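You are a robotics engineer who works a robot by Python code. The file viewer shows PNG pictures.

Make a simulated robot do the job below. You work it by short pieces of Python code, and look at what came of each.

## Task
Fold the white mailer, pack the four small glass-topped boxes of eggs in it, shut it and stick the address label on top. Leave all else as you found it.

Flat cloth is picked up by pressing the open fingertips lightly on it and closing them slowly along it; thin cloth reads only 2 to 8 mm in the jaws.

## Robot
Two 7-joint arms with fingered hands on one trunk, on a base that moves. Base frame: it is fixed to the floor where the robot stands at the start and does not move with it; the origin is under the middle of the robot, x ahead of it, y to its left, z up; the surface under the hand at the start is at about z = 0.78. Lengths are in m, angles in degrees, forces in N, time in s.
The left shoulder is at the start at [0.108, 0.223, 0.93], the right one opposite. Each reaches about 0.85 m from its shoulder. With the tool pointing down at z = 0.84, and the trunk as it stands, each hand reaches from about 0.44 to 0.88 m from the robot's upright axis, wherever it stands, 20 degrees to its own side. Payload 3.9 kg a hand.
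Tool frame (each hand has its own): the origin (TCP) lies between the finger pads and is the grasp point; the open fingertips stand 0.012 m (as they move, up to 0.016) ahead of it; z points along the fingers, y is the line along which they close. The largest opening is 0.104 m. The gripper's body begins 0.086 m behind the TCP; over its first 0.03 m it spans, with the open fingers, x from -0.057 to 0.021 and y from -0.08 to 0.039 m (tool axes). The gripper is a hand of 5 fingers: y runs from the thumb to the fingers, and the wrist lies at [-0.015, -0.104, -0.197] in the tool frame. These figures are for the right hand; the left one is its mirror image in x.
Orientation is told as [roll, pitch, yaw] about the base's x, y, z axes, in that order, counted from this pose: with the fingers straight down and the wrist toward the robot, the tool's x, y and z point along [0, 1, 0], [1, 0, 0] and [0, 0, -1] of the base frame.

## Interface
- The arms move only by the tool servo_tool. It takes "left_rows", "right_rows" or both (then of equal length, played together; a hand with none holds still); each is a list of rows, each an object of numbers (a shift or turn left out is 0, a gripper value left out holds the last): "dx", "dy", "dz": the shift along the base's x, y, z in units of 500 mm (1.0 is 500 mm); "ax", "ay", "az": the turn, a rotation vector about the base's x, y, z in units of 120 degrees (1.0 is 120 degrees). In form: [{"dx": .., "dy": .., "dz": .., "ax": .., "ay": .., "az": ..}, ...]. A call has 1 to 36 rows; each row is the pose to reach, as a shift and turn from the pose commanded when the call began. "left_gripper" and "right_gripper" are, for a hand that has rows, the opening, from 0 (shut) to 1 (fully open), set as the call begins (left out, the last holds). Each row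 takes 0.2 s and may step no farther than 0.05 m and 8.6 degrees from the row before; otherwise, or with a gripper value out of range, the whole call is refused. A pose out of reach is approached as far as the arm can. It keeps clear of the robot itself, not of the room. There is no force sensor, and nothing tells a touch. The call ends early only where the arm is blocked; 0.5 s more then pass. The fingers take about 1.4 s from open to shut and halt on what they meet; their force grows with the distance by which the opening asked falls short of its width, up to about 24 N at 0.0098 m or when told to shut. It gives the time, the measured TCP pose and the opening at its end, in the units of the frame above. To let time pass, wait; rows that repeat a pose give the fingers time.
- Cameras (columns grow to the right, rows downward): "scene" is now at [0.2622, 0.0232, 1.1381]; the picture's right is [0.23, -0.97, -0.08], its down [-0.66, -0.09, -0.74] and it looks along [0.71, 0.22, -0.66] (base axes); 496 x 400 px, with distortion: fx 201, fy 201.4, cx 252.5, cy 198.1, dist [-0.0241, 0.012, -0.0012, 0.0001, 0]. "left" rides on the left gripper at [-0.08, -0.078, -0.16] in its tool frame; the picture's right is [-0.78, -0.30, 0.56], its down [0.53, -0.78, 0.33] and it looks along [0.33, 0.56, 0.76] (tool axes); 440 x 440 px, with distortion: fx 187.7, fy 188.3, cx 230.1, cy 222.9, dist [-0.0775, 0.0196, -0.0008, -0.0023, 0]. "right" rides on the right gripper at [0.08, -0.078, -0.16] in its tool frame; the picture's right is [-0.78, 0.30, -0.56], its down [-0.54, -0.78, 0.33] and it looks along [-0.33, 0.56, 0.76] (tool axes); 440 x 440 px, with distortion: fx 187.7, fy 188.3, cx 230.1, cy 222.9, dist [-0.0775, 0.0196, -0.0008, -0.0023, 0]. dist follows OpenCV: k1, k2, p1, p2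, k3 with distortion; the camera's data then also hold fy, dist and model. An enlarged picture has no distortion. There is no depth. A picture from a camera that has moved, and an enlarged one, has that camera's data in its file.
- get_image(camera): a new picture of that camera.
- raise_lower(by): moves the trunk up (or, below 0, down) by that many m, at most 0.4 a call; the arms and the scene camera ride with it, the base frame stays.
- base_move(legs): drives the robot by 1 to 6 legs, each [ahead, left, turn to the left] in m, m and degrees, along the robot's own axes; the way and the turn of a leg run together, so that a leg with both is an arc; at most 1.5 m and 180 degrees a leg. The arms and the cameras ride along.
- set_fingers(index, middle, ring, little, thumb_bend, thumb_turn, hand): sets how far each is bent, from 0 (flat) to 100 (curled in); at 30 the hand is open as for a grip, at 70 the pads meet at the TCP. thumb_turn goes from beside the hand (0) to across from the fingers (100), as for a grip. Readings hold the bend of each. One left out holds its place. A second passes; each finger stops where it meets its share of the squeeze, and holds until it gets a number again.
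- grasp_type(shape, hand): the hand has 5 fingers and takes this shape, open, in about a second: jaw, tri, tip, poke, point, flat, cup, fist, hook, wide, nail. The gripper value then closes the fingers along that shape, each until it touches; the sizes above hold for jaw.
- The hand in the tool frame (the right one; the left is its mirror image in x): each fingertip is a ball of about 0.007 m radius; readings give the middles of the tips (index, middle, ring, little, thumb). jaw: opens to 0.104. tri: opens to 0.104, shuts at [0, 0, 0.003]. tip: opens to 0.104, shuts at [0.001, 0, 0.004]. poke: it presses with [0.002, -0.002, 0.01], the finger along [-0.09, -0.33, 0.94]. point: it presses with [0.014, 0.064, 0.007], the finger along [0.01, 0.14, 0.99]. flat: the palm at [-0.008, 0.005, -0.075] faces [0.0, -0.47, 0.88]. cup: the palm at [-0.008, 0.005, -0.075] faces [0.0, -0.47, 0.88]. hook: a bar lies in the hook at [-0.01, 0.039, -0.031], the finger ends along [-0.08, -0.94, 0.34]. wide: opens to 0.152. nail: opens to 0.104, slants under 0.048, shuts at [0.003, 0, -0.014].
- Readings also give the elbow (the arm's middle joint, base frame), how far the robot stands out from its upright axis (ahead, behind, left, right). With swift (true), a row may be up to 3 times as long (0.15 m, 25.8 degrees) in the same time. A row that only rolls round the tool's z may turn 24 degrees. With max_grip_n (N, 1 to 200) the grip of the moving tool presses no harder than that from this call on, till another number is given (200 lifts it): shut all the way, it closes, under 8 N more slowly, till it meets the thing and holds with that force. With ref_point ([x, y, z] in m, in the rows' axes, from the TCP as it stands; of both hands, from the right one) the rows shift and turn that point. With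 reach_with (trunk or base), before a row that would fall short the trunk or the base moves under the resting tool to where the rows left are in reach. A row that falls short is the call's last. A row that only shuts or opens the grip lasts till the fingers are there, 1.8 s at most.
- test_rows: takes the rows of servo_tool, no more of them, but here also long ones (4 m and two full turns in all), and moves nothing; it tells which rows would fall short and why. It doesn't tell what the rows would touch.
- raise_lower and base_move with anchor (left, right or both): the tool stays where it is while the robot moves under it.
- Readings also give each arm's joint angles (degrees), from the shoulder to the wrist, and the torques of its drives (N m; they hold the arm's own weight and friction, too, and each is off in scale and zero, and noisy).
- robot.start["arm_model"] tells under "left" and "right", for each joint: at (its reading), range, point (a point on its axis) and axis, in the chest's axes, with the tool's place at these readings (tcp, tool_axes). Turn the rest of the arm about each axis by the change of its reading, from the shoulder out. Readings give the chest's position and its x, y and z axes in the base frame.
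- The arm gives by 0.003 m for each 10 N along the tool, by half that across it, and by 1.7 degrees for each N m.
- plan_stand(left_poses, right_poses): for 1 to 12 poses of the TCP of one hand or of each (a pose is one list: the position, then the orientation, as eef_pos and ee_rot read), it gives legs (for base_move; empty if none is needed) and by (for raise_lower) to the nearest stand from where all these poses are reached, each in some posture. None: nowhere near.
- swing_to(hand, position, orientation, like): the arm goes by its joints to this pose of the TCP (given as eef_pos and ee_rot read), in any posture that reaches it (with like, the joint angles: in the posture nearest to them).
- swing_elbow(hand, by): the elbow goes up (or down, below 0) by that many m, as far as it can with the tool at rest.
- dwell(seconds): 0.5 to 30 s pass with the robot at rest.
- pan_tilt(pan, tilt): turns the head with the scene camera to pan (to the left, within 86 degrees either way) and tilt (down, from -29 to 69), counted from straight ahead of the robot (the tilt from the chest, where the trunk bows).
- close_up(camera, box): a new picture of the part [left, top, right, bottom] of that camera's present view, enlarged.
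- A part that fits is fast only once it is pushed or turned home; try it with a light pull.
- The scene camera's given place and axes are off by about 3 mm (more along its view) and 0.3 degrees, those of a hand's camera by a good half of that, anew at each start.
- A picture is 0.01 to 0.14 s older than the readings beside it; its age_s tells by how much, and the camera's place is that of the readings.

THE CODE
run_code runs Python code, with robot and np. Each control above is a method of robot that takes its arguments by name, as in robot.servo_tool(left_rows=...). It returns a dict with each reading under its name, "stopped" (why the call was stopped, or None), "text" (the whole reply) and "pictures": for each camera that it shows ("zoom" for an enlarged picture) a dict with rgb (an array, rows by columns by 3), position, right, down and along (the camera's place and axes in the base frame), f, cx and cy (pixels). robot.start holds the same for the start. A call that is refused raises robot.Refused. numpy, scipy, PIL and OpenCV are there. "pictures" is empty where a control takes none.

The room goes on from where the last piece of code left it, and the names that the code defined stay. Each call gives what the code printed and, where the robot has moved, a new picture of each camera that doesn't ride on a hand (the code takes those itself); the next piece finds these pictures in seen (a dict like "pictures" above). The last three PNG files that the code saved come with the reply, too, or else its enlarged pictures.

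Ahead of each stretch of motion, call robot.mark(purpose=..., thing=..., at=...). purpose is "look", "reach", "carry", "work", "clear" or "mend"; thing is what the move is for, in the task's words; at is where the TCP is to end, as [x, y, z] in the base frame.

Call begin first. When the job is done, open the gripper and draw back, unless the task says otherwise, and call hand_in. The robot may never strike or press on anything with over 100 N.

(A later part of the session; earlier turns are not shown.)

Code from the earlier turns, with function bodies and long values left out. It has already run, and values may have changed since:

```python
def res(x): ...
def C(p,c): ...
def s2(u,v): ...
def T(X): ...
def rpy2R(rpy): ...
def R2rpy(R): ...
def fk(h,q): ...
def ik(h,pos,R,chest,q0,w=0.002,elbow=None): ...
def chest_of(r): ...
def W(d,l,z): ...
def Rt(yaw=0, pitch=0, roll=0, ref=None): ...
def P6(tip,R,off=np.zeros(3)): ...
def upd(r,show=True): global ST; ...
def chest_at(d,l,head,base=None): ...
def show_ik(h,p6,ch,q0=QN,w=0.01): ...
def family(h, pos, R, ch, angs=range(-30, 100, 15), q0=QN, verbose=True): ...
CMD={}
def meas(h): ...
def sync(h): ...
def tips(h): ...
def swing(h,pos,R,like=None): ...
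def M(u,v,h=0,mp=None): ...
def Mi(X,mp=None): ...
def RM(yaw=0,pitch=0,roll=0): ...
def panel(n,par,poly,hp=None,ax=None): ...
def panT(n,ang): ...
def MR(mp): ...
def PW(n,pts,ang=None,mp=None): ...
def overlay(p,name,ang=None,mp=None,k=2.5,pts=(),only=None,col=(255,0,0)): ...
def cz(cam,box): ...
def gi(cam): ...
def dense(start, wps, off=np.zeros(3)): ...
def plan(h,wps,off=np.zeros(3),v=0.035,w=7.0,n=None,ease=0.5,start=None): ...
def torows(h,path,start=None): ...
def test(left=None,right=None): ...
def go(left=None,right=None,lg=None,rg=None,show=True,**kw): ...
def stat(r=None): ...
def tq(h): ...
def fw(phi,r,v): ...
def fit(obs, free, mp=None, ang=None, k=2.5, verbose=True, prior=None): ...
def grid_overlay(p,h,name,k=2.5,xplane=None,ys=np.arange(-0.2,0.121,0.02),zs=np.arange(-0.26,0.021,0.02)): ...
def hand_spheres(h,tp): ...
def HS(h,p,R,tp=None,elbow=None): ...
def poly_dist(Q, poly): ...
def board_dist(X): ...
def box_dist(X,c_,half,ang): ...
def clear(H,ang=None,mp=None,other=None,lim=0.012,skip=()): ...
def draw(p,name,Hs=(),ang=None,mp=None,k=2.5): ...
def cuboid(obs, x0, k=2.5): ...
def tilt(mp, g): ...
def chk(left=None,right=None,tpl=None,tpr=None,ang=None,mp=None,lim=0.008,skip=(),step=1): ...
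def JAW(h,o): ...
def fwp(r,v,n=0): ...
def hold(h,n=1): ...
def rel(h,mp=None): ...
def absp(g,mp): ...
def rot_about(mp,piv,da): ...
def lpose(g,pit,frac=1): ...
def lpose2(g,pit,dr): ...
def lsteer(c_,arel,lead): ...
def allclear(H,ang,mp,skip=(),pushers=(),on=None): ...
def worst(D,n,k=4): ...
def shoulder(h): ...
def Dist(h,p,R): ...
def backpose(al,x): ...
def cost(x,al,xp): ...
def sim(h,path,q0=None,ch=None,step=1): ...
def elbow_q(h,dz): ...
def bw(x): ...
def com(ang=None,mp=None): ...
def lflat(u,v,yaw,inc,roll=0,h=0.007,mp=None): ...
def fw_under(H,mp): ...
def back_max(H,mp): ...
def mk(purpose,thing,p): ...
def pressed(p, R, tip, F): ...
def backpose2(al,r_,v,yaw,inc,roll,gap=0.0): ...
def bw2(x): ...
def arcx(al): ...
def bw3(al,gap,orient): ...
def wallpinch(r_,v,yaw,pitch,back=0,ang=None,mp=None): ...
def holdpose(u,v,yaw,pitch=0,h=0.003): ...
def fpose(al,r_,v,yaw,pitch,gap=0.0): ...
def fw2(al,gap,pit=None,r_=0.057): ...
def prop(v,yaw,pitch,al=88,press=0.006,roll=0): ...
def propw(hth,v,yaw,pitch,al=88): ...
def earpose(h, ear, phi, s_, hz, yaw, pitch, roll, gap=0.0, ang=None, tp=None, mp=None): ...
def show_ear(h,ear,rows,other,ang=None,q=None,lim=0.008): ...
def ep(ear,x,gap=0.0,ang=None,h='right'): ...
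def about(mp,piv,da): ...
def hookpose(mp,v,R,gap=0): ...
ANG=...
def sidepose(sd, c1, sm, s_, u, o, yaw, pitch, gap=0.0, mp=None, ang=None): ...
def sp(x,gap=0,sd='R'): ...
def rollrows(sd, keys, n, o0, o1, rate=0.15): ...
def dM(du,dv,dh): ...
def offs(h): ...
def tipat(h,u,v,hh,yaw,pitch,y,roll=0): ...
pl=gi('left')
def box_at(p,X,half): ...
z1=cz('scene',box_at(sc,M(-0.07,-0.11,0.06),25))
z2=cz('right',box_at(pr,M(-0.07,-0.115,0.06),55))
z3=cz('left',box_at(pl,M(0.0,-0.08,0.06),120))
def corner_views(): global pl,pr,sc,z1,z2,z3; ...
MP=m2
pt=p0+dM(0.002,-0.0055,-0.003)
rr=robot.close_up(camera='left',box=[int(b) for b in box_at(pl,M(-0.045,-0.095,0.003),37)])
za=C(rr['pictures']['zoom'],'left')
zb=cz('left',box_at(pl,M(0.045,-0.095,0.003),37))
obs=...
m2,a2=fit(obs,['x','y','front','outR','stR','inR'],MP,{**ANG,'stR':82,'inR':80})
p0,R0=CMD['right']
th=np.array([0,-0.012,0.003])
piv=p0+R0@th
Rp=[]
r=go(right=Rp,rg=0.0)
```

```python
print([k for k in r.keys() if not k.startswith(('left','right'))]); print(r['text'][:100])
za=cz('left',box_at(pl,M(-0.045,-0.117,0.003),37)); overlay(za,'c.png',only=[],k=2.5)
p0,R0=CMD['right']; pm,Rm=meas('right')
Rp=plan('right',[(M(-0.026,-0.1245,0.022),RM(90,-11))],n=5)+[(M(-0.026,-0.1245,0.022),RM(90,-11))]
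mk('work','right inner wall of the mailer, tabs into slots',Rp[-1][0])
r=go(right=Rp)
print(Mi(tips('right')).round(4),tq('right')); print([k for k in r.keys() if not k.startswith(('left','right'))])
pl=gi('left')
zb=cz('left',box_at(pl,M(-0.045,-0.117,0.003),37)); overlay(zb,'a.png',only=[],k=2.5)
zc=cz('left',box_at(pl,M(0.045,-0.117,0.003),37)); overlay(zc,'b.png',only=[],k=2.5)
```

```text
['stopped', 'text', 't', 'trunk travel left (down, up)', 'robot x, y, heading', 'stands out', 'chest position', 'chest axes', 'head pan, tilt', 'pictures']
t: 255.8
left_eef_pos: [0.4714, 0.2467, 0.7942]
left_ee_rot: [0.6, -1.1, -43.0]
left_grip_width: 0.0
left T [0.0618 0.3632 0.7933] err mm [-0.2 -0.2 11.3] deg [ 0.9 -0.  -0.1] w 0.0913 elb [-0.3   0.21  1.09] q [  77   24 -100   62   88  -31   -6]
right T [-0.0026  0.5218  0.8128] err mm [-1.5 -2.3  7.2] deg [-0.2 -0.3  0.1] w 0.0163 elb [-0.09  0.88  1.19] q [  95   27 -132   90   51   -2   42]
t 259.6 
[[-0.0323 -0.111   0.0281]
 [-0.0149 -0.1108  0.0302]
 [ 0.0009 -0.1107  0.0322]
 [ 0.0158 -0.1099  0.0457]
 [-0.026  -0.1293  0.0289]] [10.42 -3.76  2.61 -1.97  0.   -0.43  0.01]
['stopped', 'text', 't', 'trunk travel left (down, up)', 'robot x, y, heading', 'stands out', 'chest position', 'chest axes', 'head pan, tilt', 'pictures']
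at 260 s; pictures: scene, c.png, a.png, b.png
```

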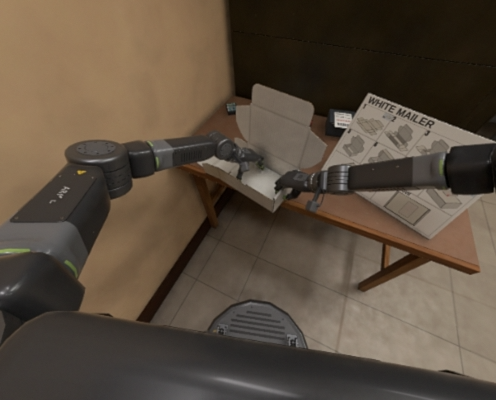

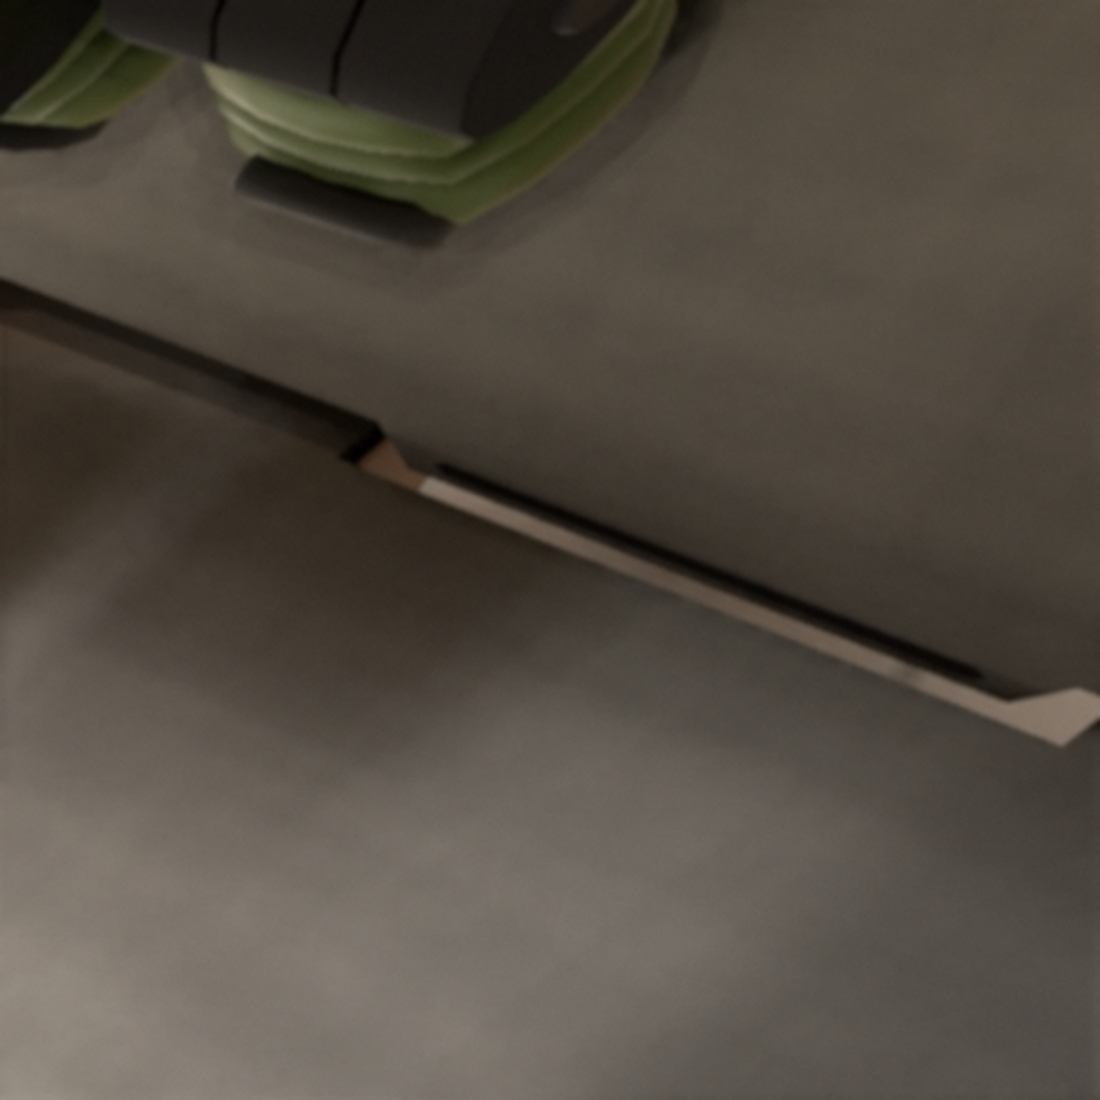

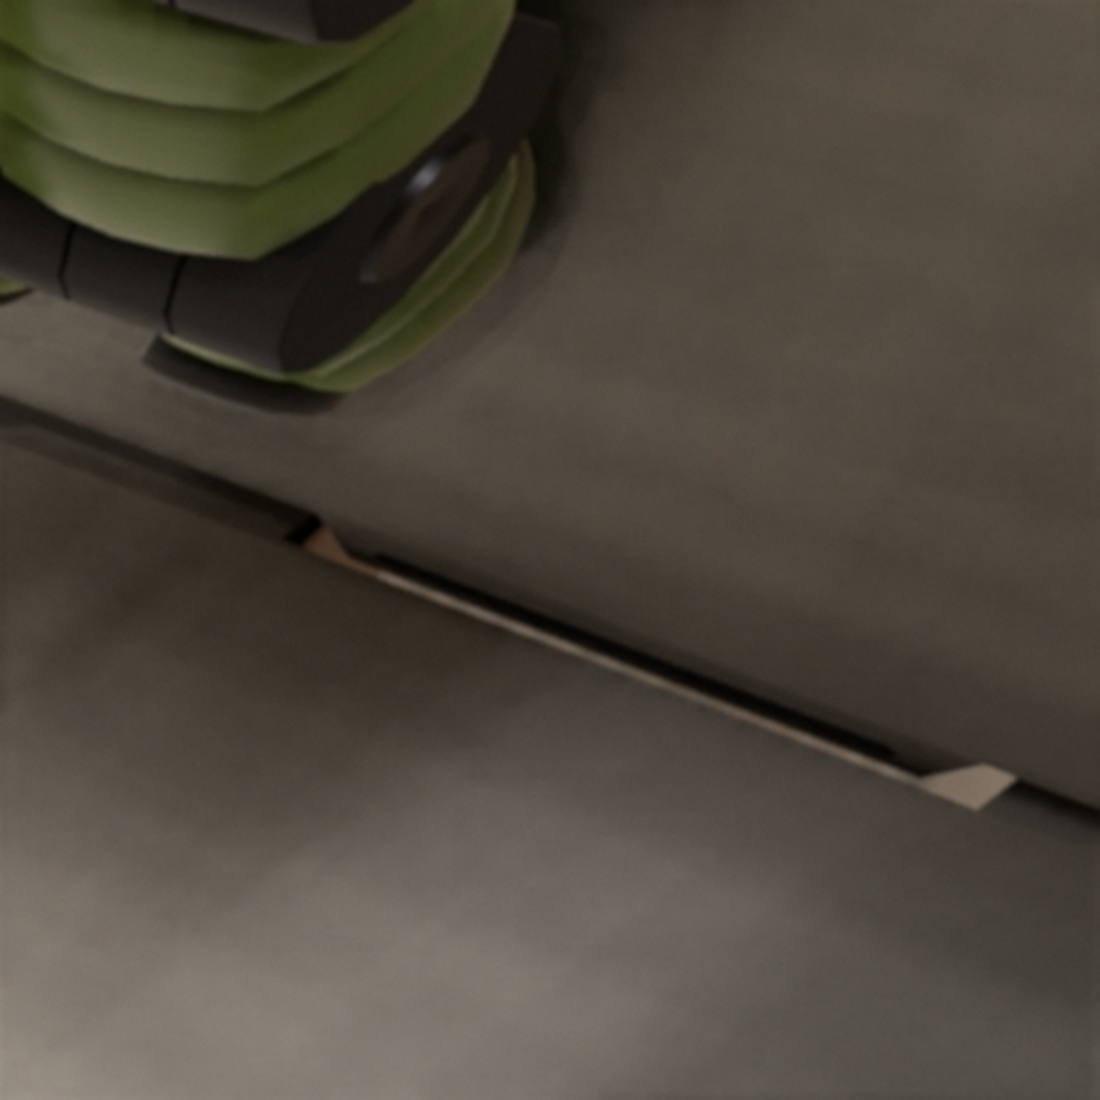

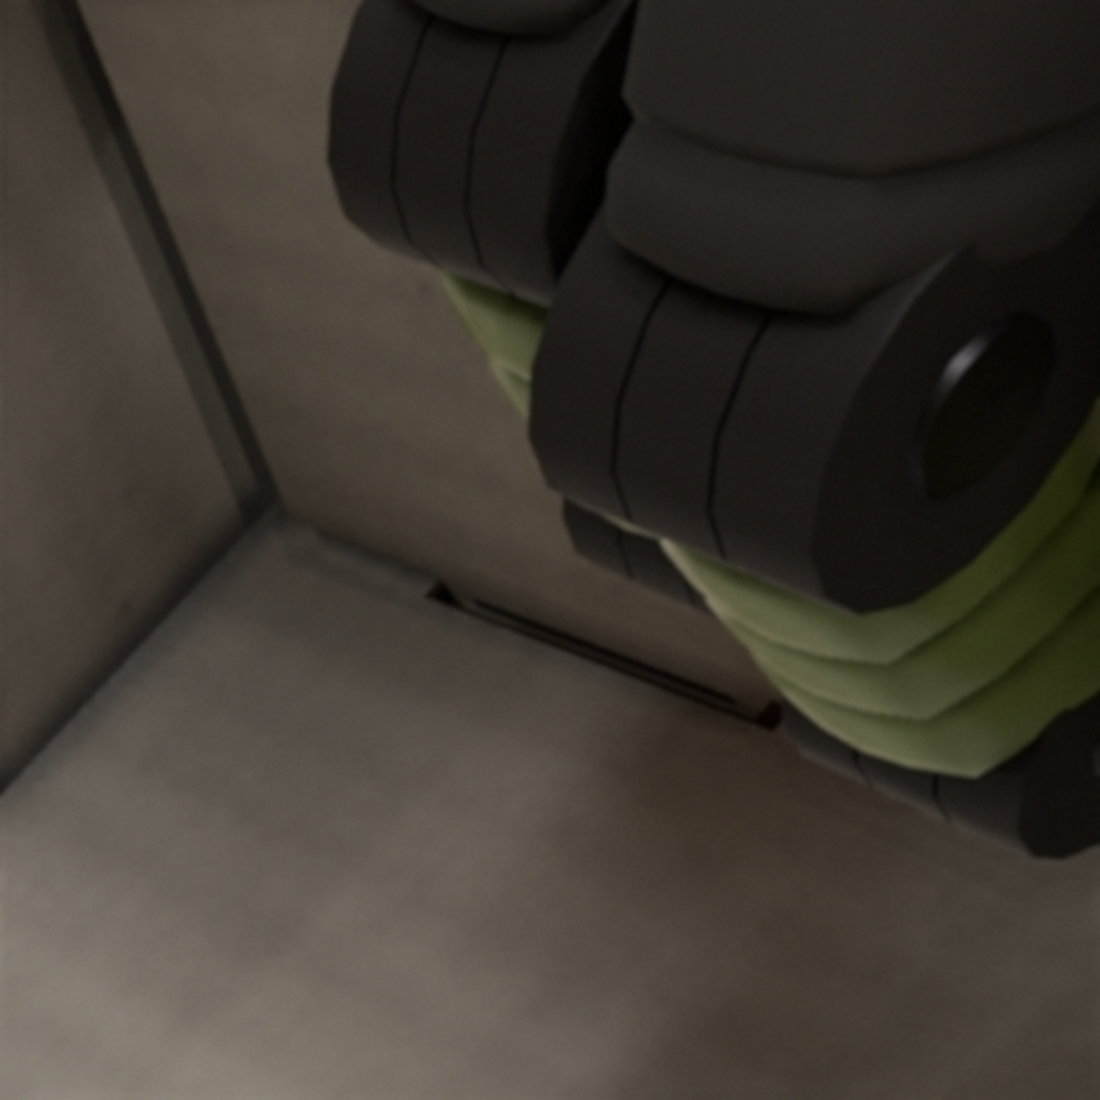

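```python
print(r['text'][-200:])
tg=(M(-0.026,-0.1235,0.010),RM(90,2))
Rp=plan('right',[tg],n=5)+[tg]
sim('right',Rp,step=2)
mk('work','right inner wall of the mailer, tabs into slots',tg[0])
r=go(right=Rp)
print(Mi(tips('right')).round(4),tq('right')); print([k for k in r.keys() if not k.startswith(('left','right'))]); print(r['text'][-200:])
pl=gi('left'); pr=gi('right')
zb=cz('left',box_at(pl,M(-0.045,-0.117,0.003),37)); overlay(zb,'a.png',only=[],k=2.5)
zc=cz('left',box_at(pl,M(0.045,-0.117,0.003),37)); overlay(zc,'b.png',only=[],k=2.5)
z2=cz('right',box_at(pr,M(-0.07,-0.115,0.06),55));overlay(z2,'c.png',ANG,MP,only=['outR','inR','front'],k=2.5)
```

```text
tands out: [0.692, 0.371, 0.412, 0.442]
chest position: [-0.1658, 0.1526, 1.1814]
chest axes: [[0.9995, 0.0029, -0.0311], [-0.0028, 1.0, 0.0019], [0.0311, -0.0019, 0.9995]]
head pan, tilt: [8.1, 52.0]
0 [  96.   23. -136.   87.   53.    1.   45.] [-0.09  0.86  1.19] 
2 [ 102.   14. -147.   85.   41.    4.   68.] [-0.09  0.81  1.22] 
4 [ 102.   11. -147.   82.  -23.    6.  134.] [-0.1   0.8   1.22] 
5 [ 102.   11. -147.   82.  -23.    6.  134.] [-0.1   0.8   1.22] 
min elbow l 0.797
left T [0.0614 0.3634 0.7928] err mm [-0.6 -0.3 10.8] deg [ 1.   0.  -0.2] w 0.091 elb [-0.3   0.21  1.1 ] q [  76   24 -100   62   88  -31   -6]
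right T [-0.0016  0.5199  0.8025] err mm [-0.5 -1.7  8.9] deg [-0.5 -0.1  0.1] w 0.0163 elb [-0.1   0.89  1.1 ] q [ 76  29 -99  84  78 -38  -2]
t 263.2 
[[-0.0298 -0.1102  0.0164]
 [-0.0141 -0.1094  0.0165]
 [ 0.001  -0.1088  0.0188]
 [ 0.0165 -0.1062  0.0298]
 [-0.0254 -0.1283  0.0181]] [ 8.73 -3.27  1.74 -0.67 -0.63  1.07  0.05]
['stopped', 'text', 't', 'trunk travel left (down, up)', 'robot x, y, heading', 'stands out', 'chest position', 'chest axes', 'head pan, tilt', 'pictures']
stands out: [0.692, 0.371, 0.412, 0.438]
chest position: [-0.1664, 0.1528, 1.183]
chest axes: [[0.9995, 0.0028, -0.0305], [-0.0027, 1.0, 0.0018], [0.0305, -0.0017, 0.9995]]
head pan, tilt: [8.1, 52.0]
at 265 s; pictures: scene, a.png, b.png, c.png
```

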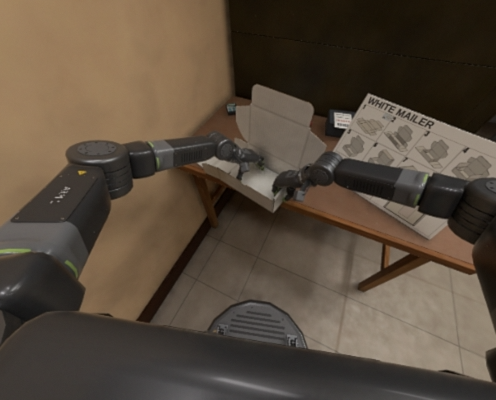

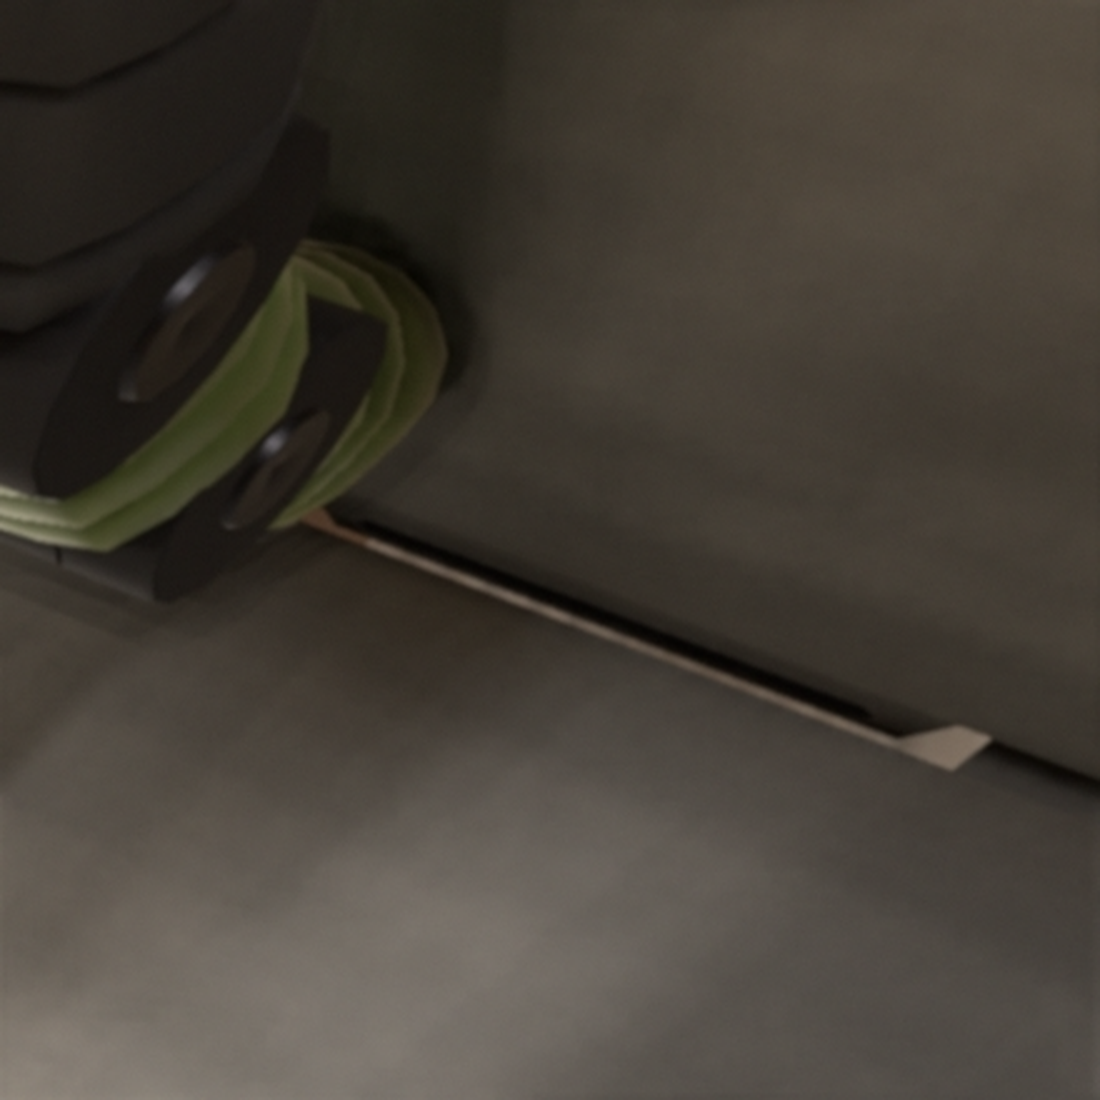

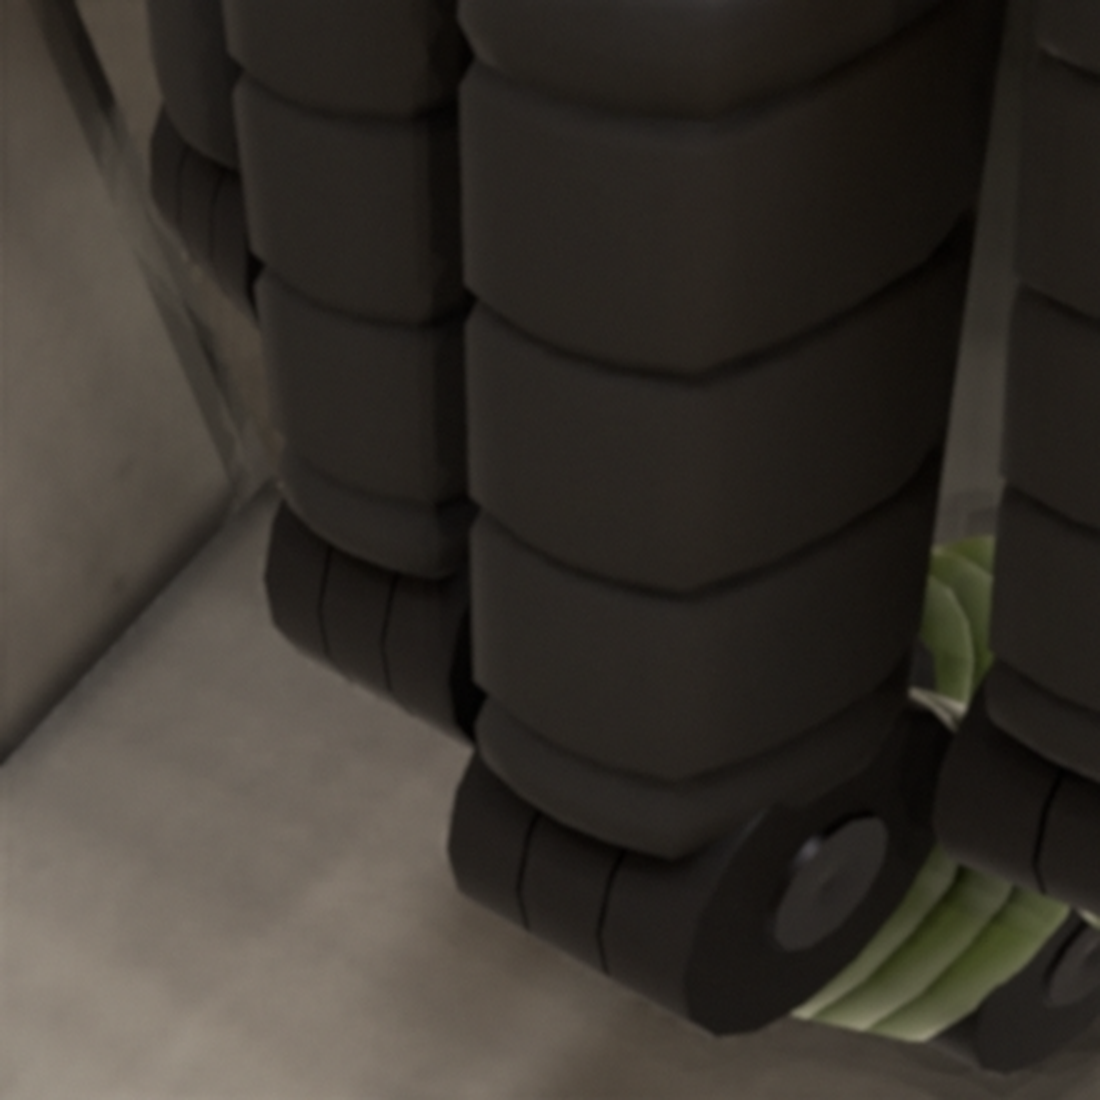

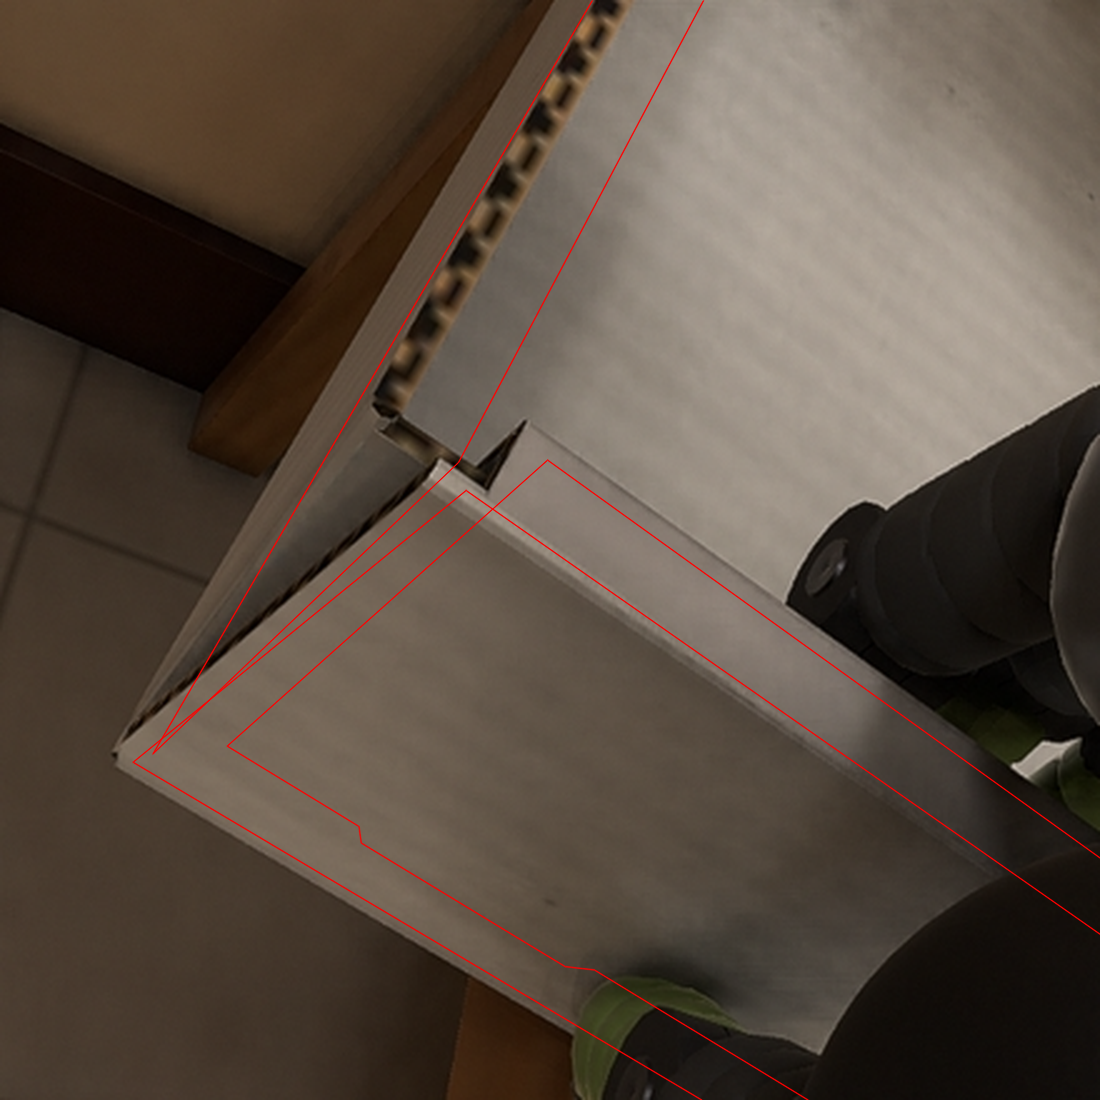

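```python
tg=(M(-0.024,-0.1205,0.040),RM(90,0))
Rp=plan('right',[(M(-0.025,-0.121,0.021),RM(90,1)),tg],n=4)
mk('work','right inner wall of the mailer, tabs into slots',tg[0])
r=go(right=Rp,rg=0.16)
print(Mi(tips('right')).round(4),tq('right')); print([k for k in r.keys() if not k.startswith(('left','right'))])
pl=gi('left'); pr=gi('right')
zb=cz('left',box_at(pl,M(-0.045,-0.117,0.003),37)); overlay(zb,'a.png',only=[],k=2.5)
z3=cz('left',box_at(pl,M(0.0,-0.1,0.03),100)); overlay(z3,'b.png',ANG,MP,only=['outR','inR','front','back'],k=2.5)
z2=cz('right',box_at(pr,M(-0.07,-0.115,0.06),55));overlay(z2,'c.png',ANG,MP,only=['outR','inR','front'],k=2.5)
```

```text
left T [0.0635 0.3628 0.7937] err mm [ 1.6 -0.3 11.7] deg [ 0.6  0.2 -0.3] w 0.092 elb [-0.29  0.21  1.09] q [  76   25 -100   62   88  -31   -6]
right T [-0.0002  0.5181  0.8183] err mm [-1.9 -2.  -5.3] deg [-1.   0.1  0.1] w 0.0141 elb [-0.1  0.9  1.1] q [ 77  30 -98  87  78 -38  -1]
t 266.1 
[[-0.0297 -0.1092  0.0316]
 [-0.0136 -0.1087  0.0316]
 [ 0.0025 -0.1077  0.0337]
 [ 0.0169 -0.1064  0.0467]
 [-0.0243 -0.1308  0.0324]] [20.01 -1.08  9.08  1.61  0.2   1.59  0.09]
['stopped', 'text', 't', 'trunk travel left (down, up)', 'robot x, y, heading', 'stands out', 'chest position', 'chest axes', 'head pan, tilt', 'pictures']
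at 268 s; pictures: scene, a.png, b.png, c.png
```

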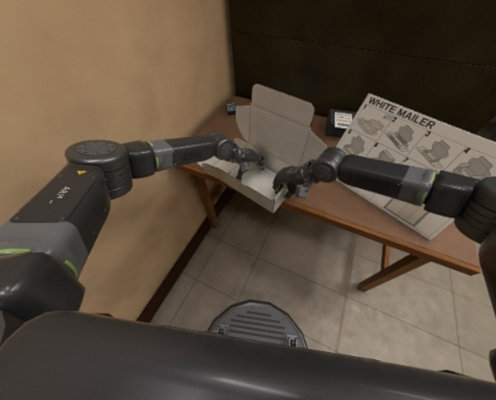

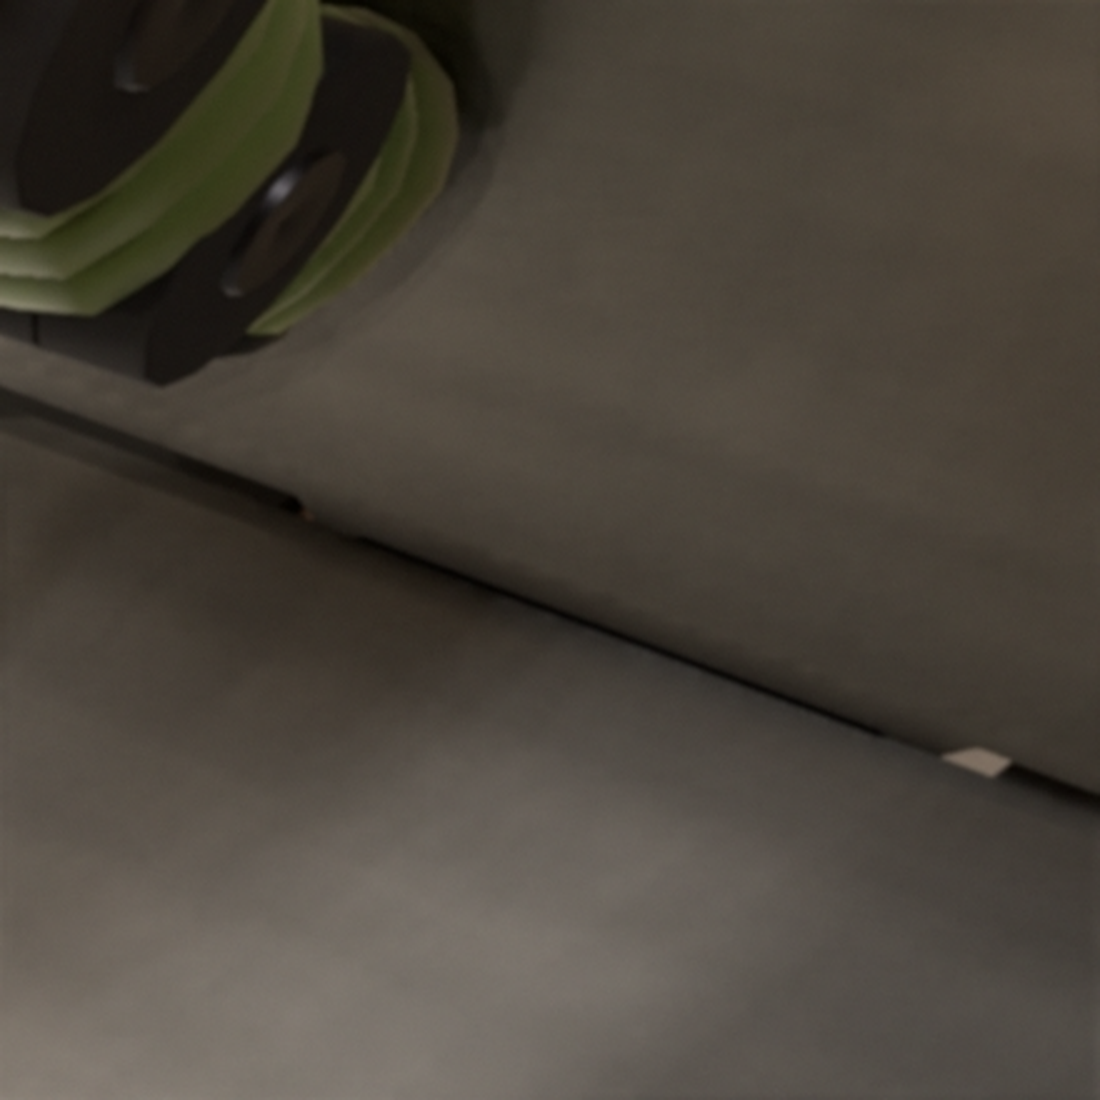

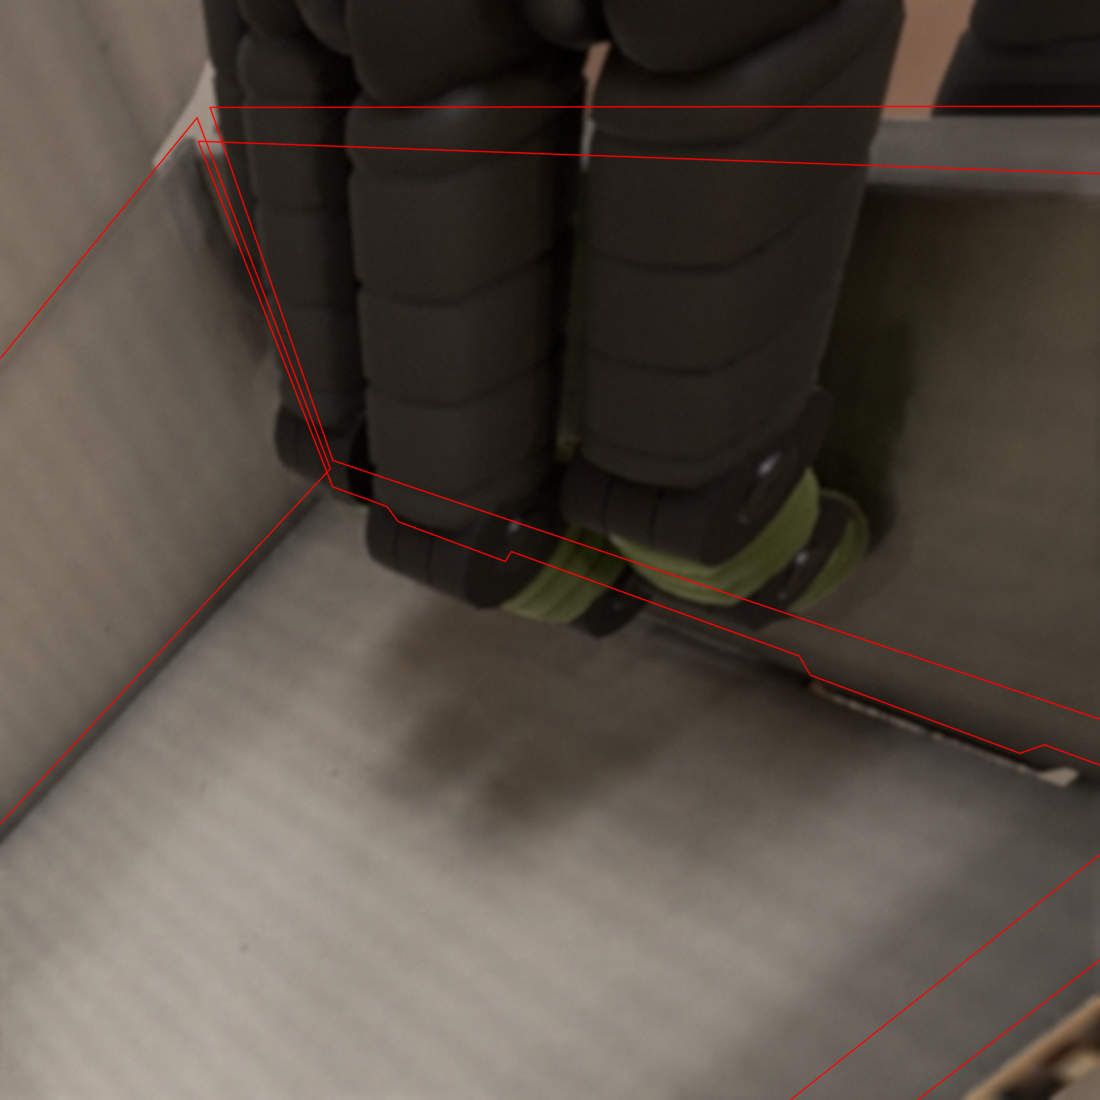

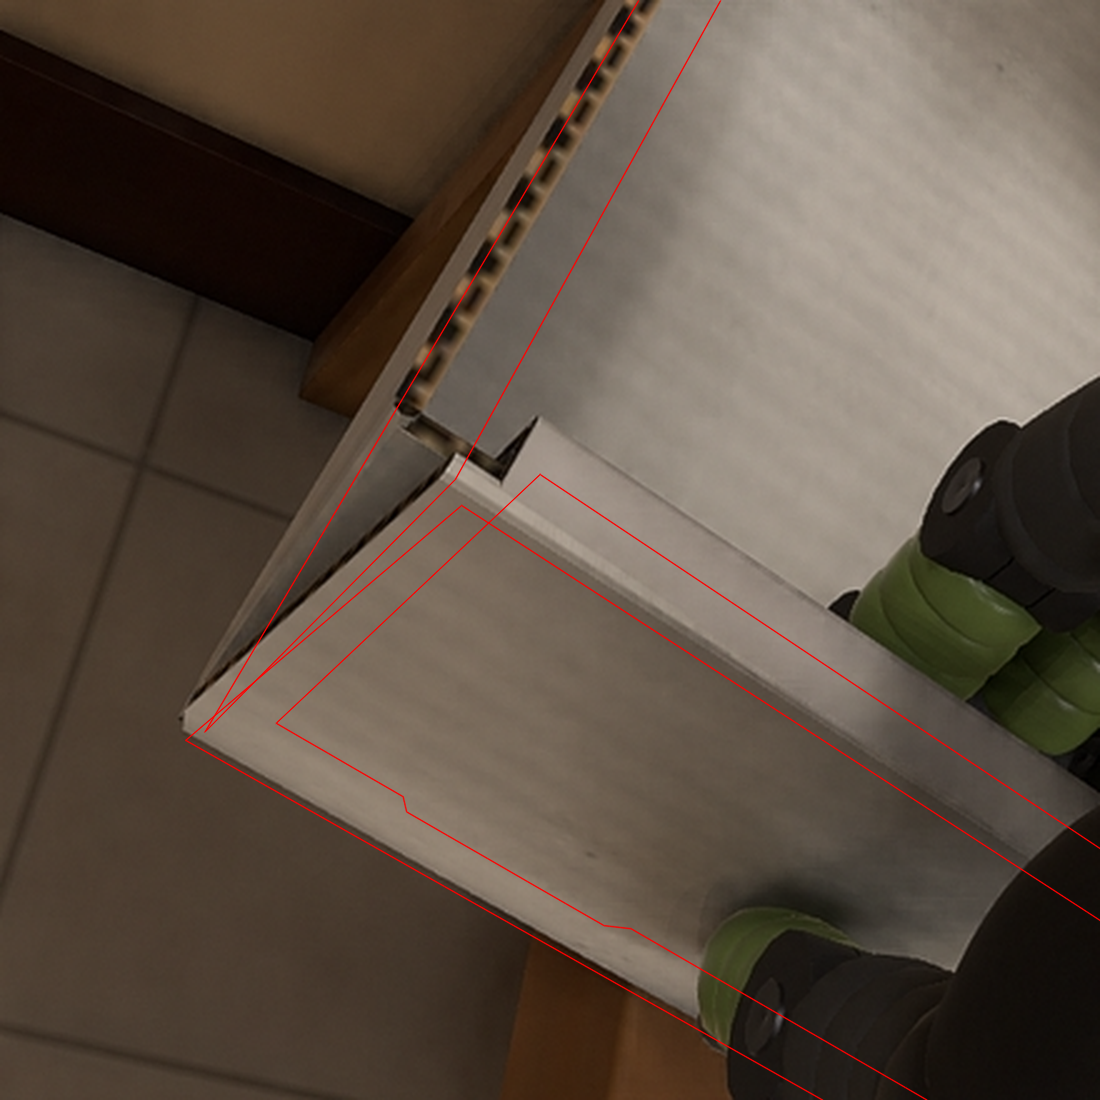

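```python
tg=(M(-0.022,-0.1205,0.055),RM(90,0))
Rp=[(M(-0.024,-0.1205,0.037),RM(90,0)),(M(-0.024,-0.1205,0.039),RM(90,0)),(M(-0.023,-0.1205,0.047),RM(90,0)),tg]
r=go(right=Rp,rg=0.36)
print(Mi(tips('right')).round(4),tq('right')); print([k for k in r.keys() if not k.startswith(('left','right'))])
pl=gi('left'); pr=gi('right')
zb=cz('left',box_at(pl,M(-0.045,-0.117,0.003),37)); overlay(zb,'a.png',only=[],k=2.5)
z3=cz('left',box_at(pl,M(0.0,-0.1,0.03),100)); overlay(z3,'b.png',ANG,MP,only=['outR','inR','front','back'],k=2.5)
z2=cz('right',box_at(pr,M(-0.07,-0.115,0.06),55));overlay(z2,'c.png',ANG,MP,only=['outR','inR','front'],k=2.5)
```

```text
left T [0.0635 0.3627 0.7935] err mm [ 1.6 -0.2 11.5] deg [ 0.6  0.2 -0.1] w 0.0919 elb [-0.3   0.21  1.1 ] q [  76   24 -100   62   88  -31   -6]
right T [-0.0004  0.5176  0.8374] err mm [-3.7 -0.4 -1.2] deg [-0.9  0.1  0.1] w 0.0383 elb [-0.1   0.9   1.12] q [ 78  31 -97  88  78 -40   0]
t 271.7 
[[-0.0311 -0.0965  0.0501]
 [-0.0139 -0.0974  0.0496]
 [ 0.0022 -0.0966  0.0536]
 [ 0.0165 -0.0948  0.0656]
 [-0.0239 -0.1504  0.0504]] [17.68  0.92  6.86  1.6  -0.07  0.65  0.07]
['stopped', 'text', 't', 'trunk travel left (down, up)', 'robot x, y, heading', 'stands out', 'chest position', 'chest axes', 'head pan, tilt', 'pictures']
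at 273 s; pictures: scene, a.png, b.png, c.png
```

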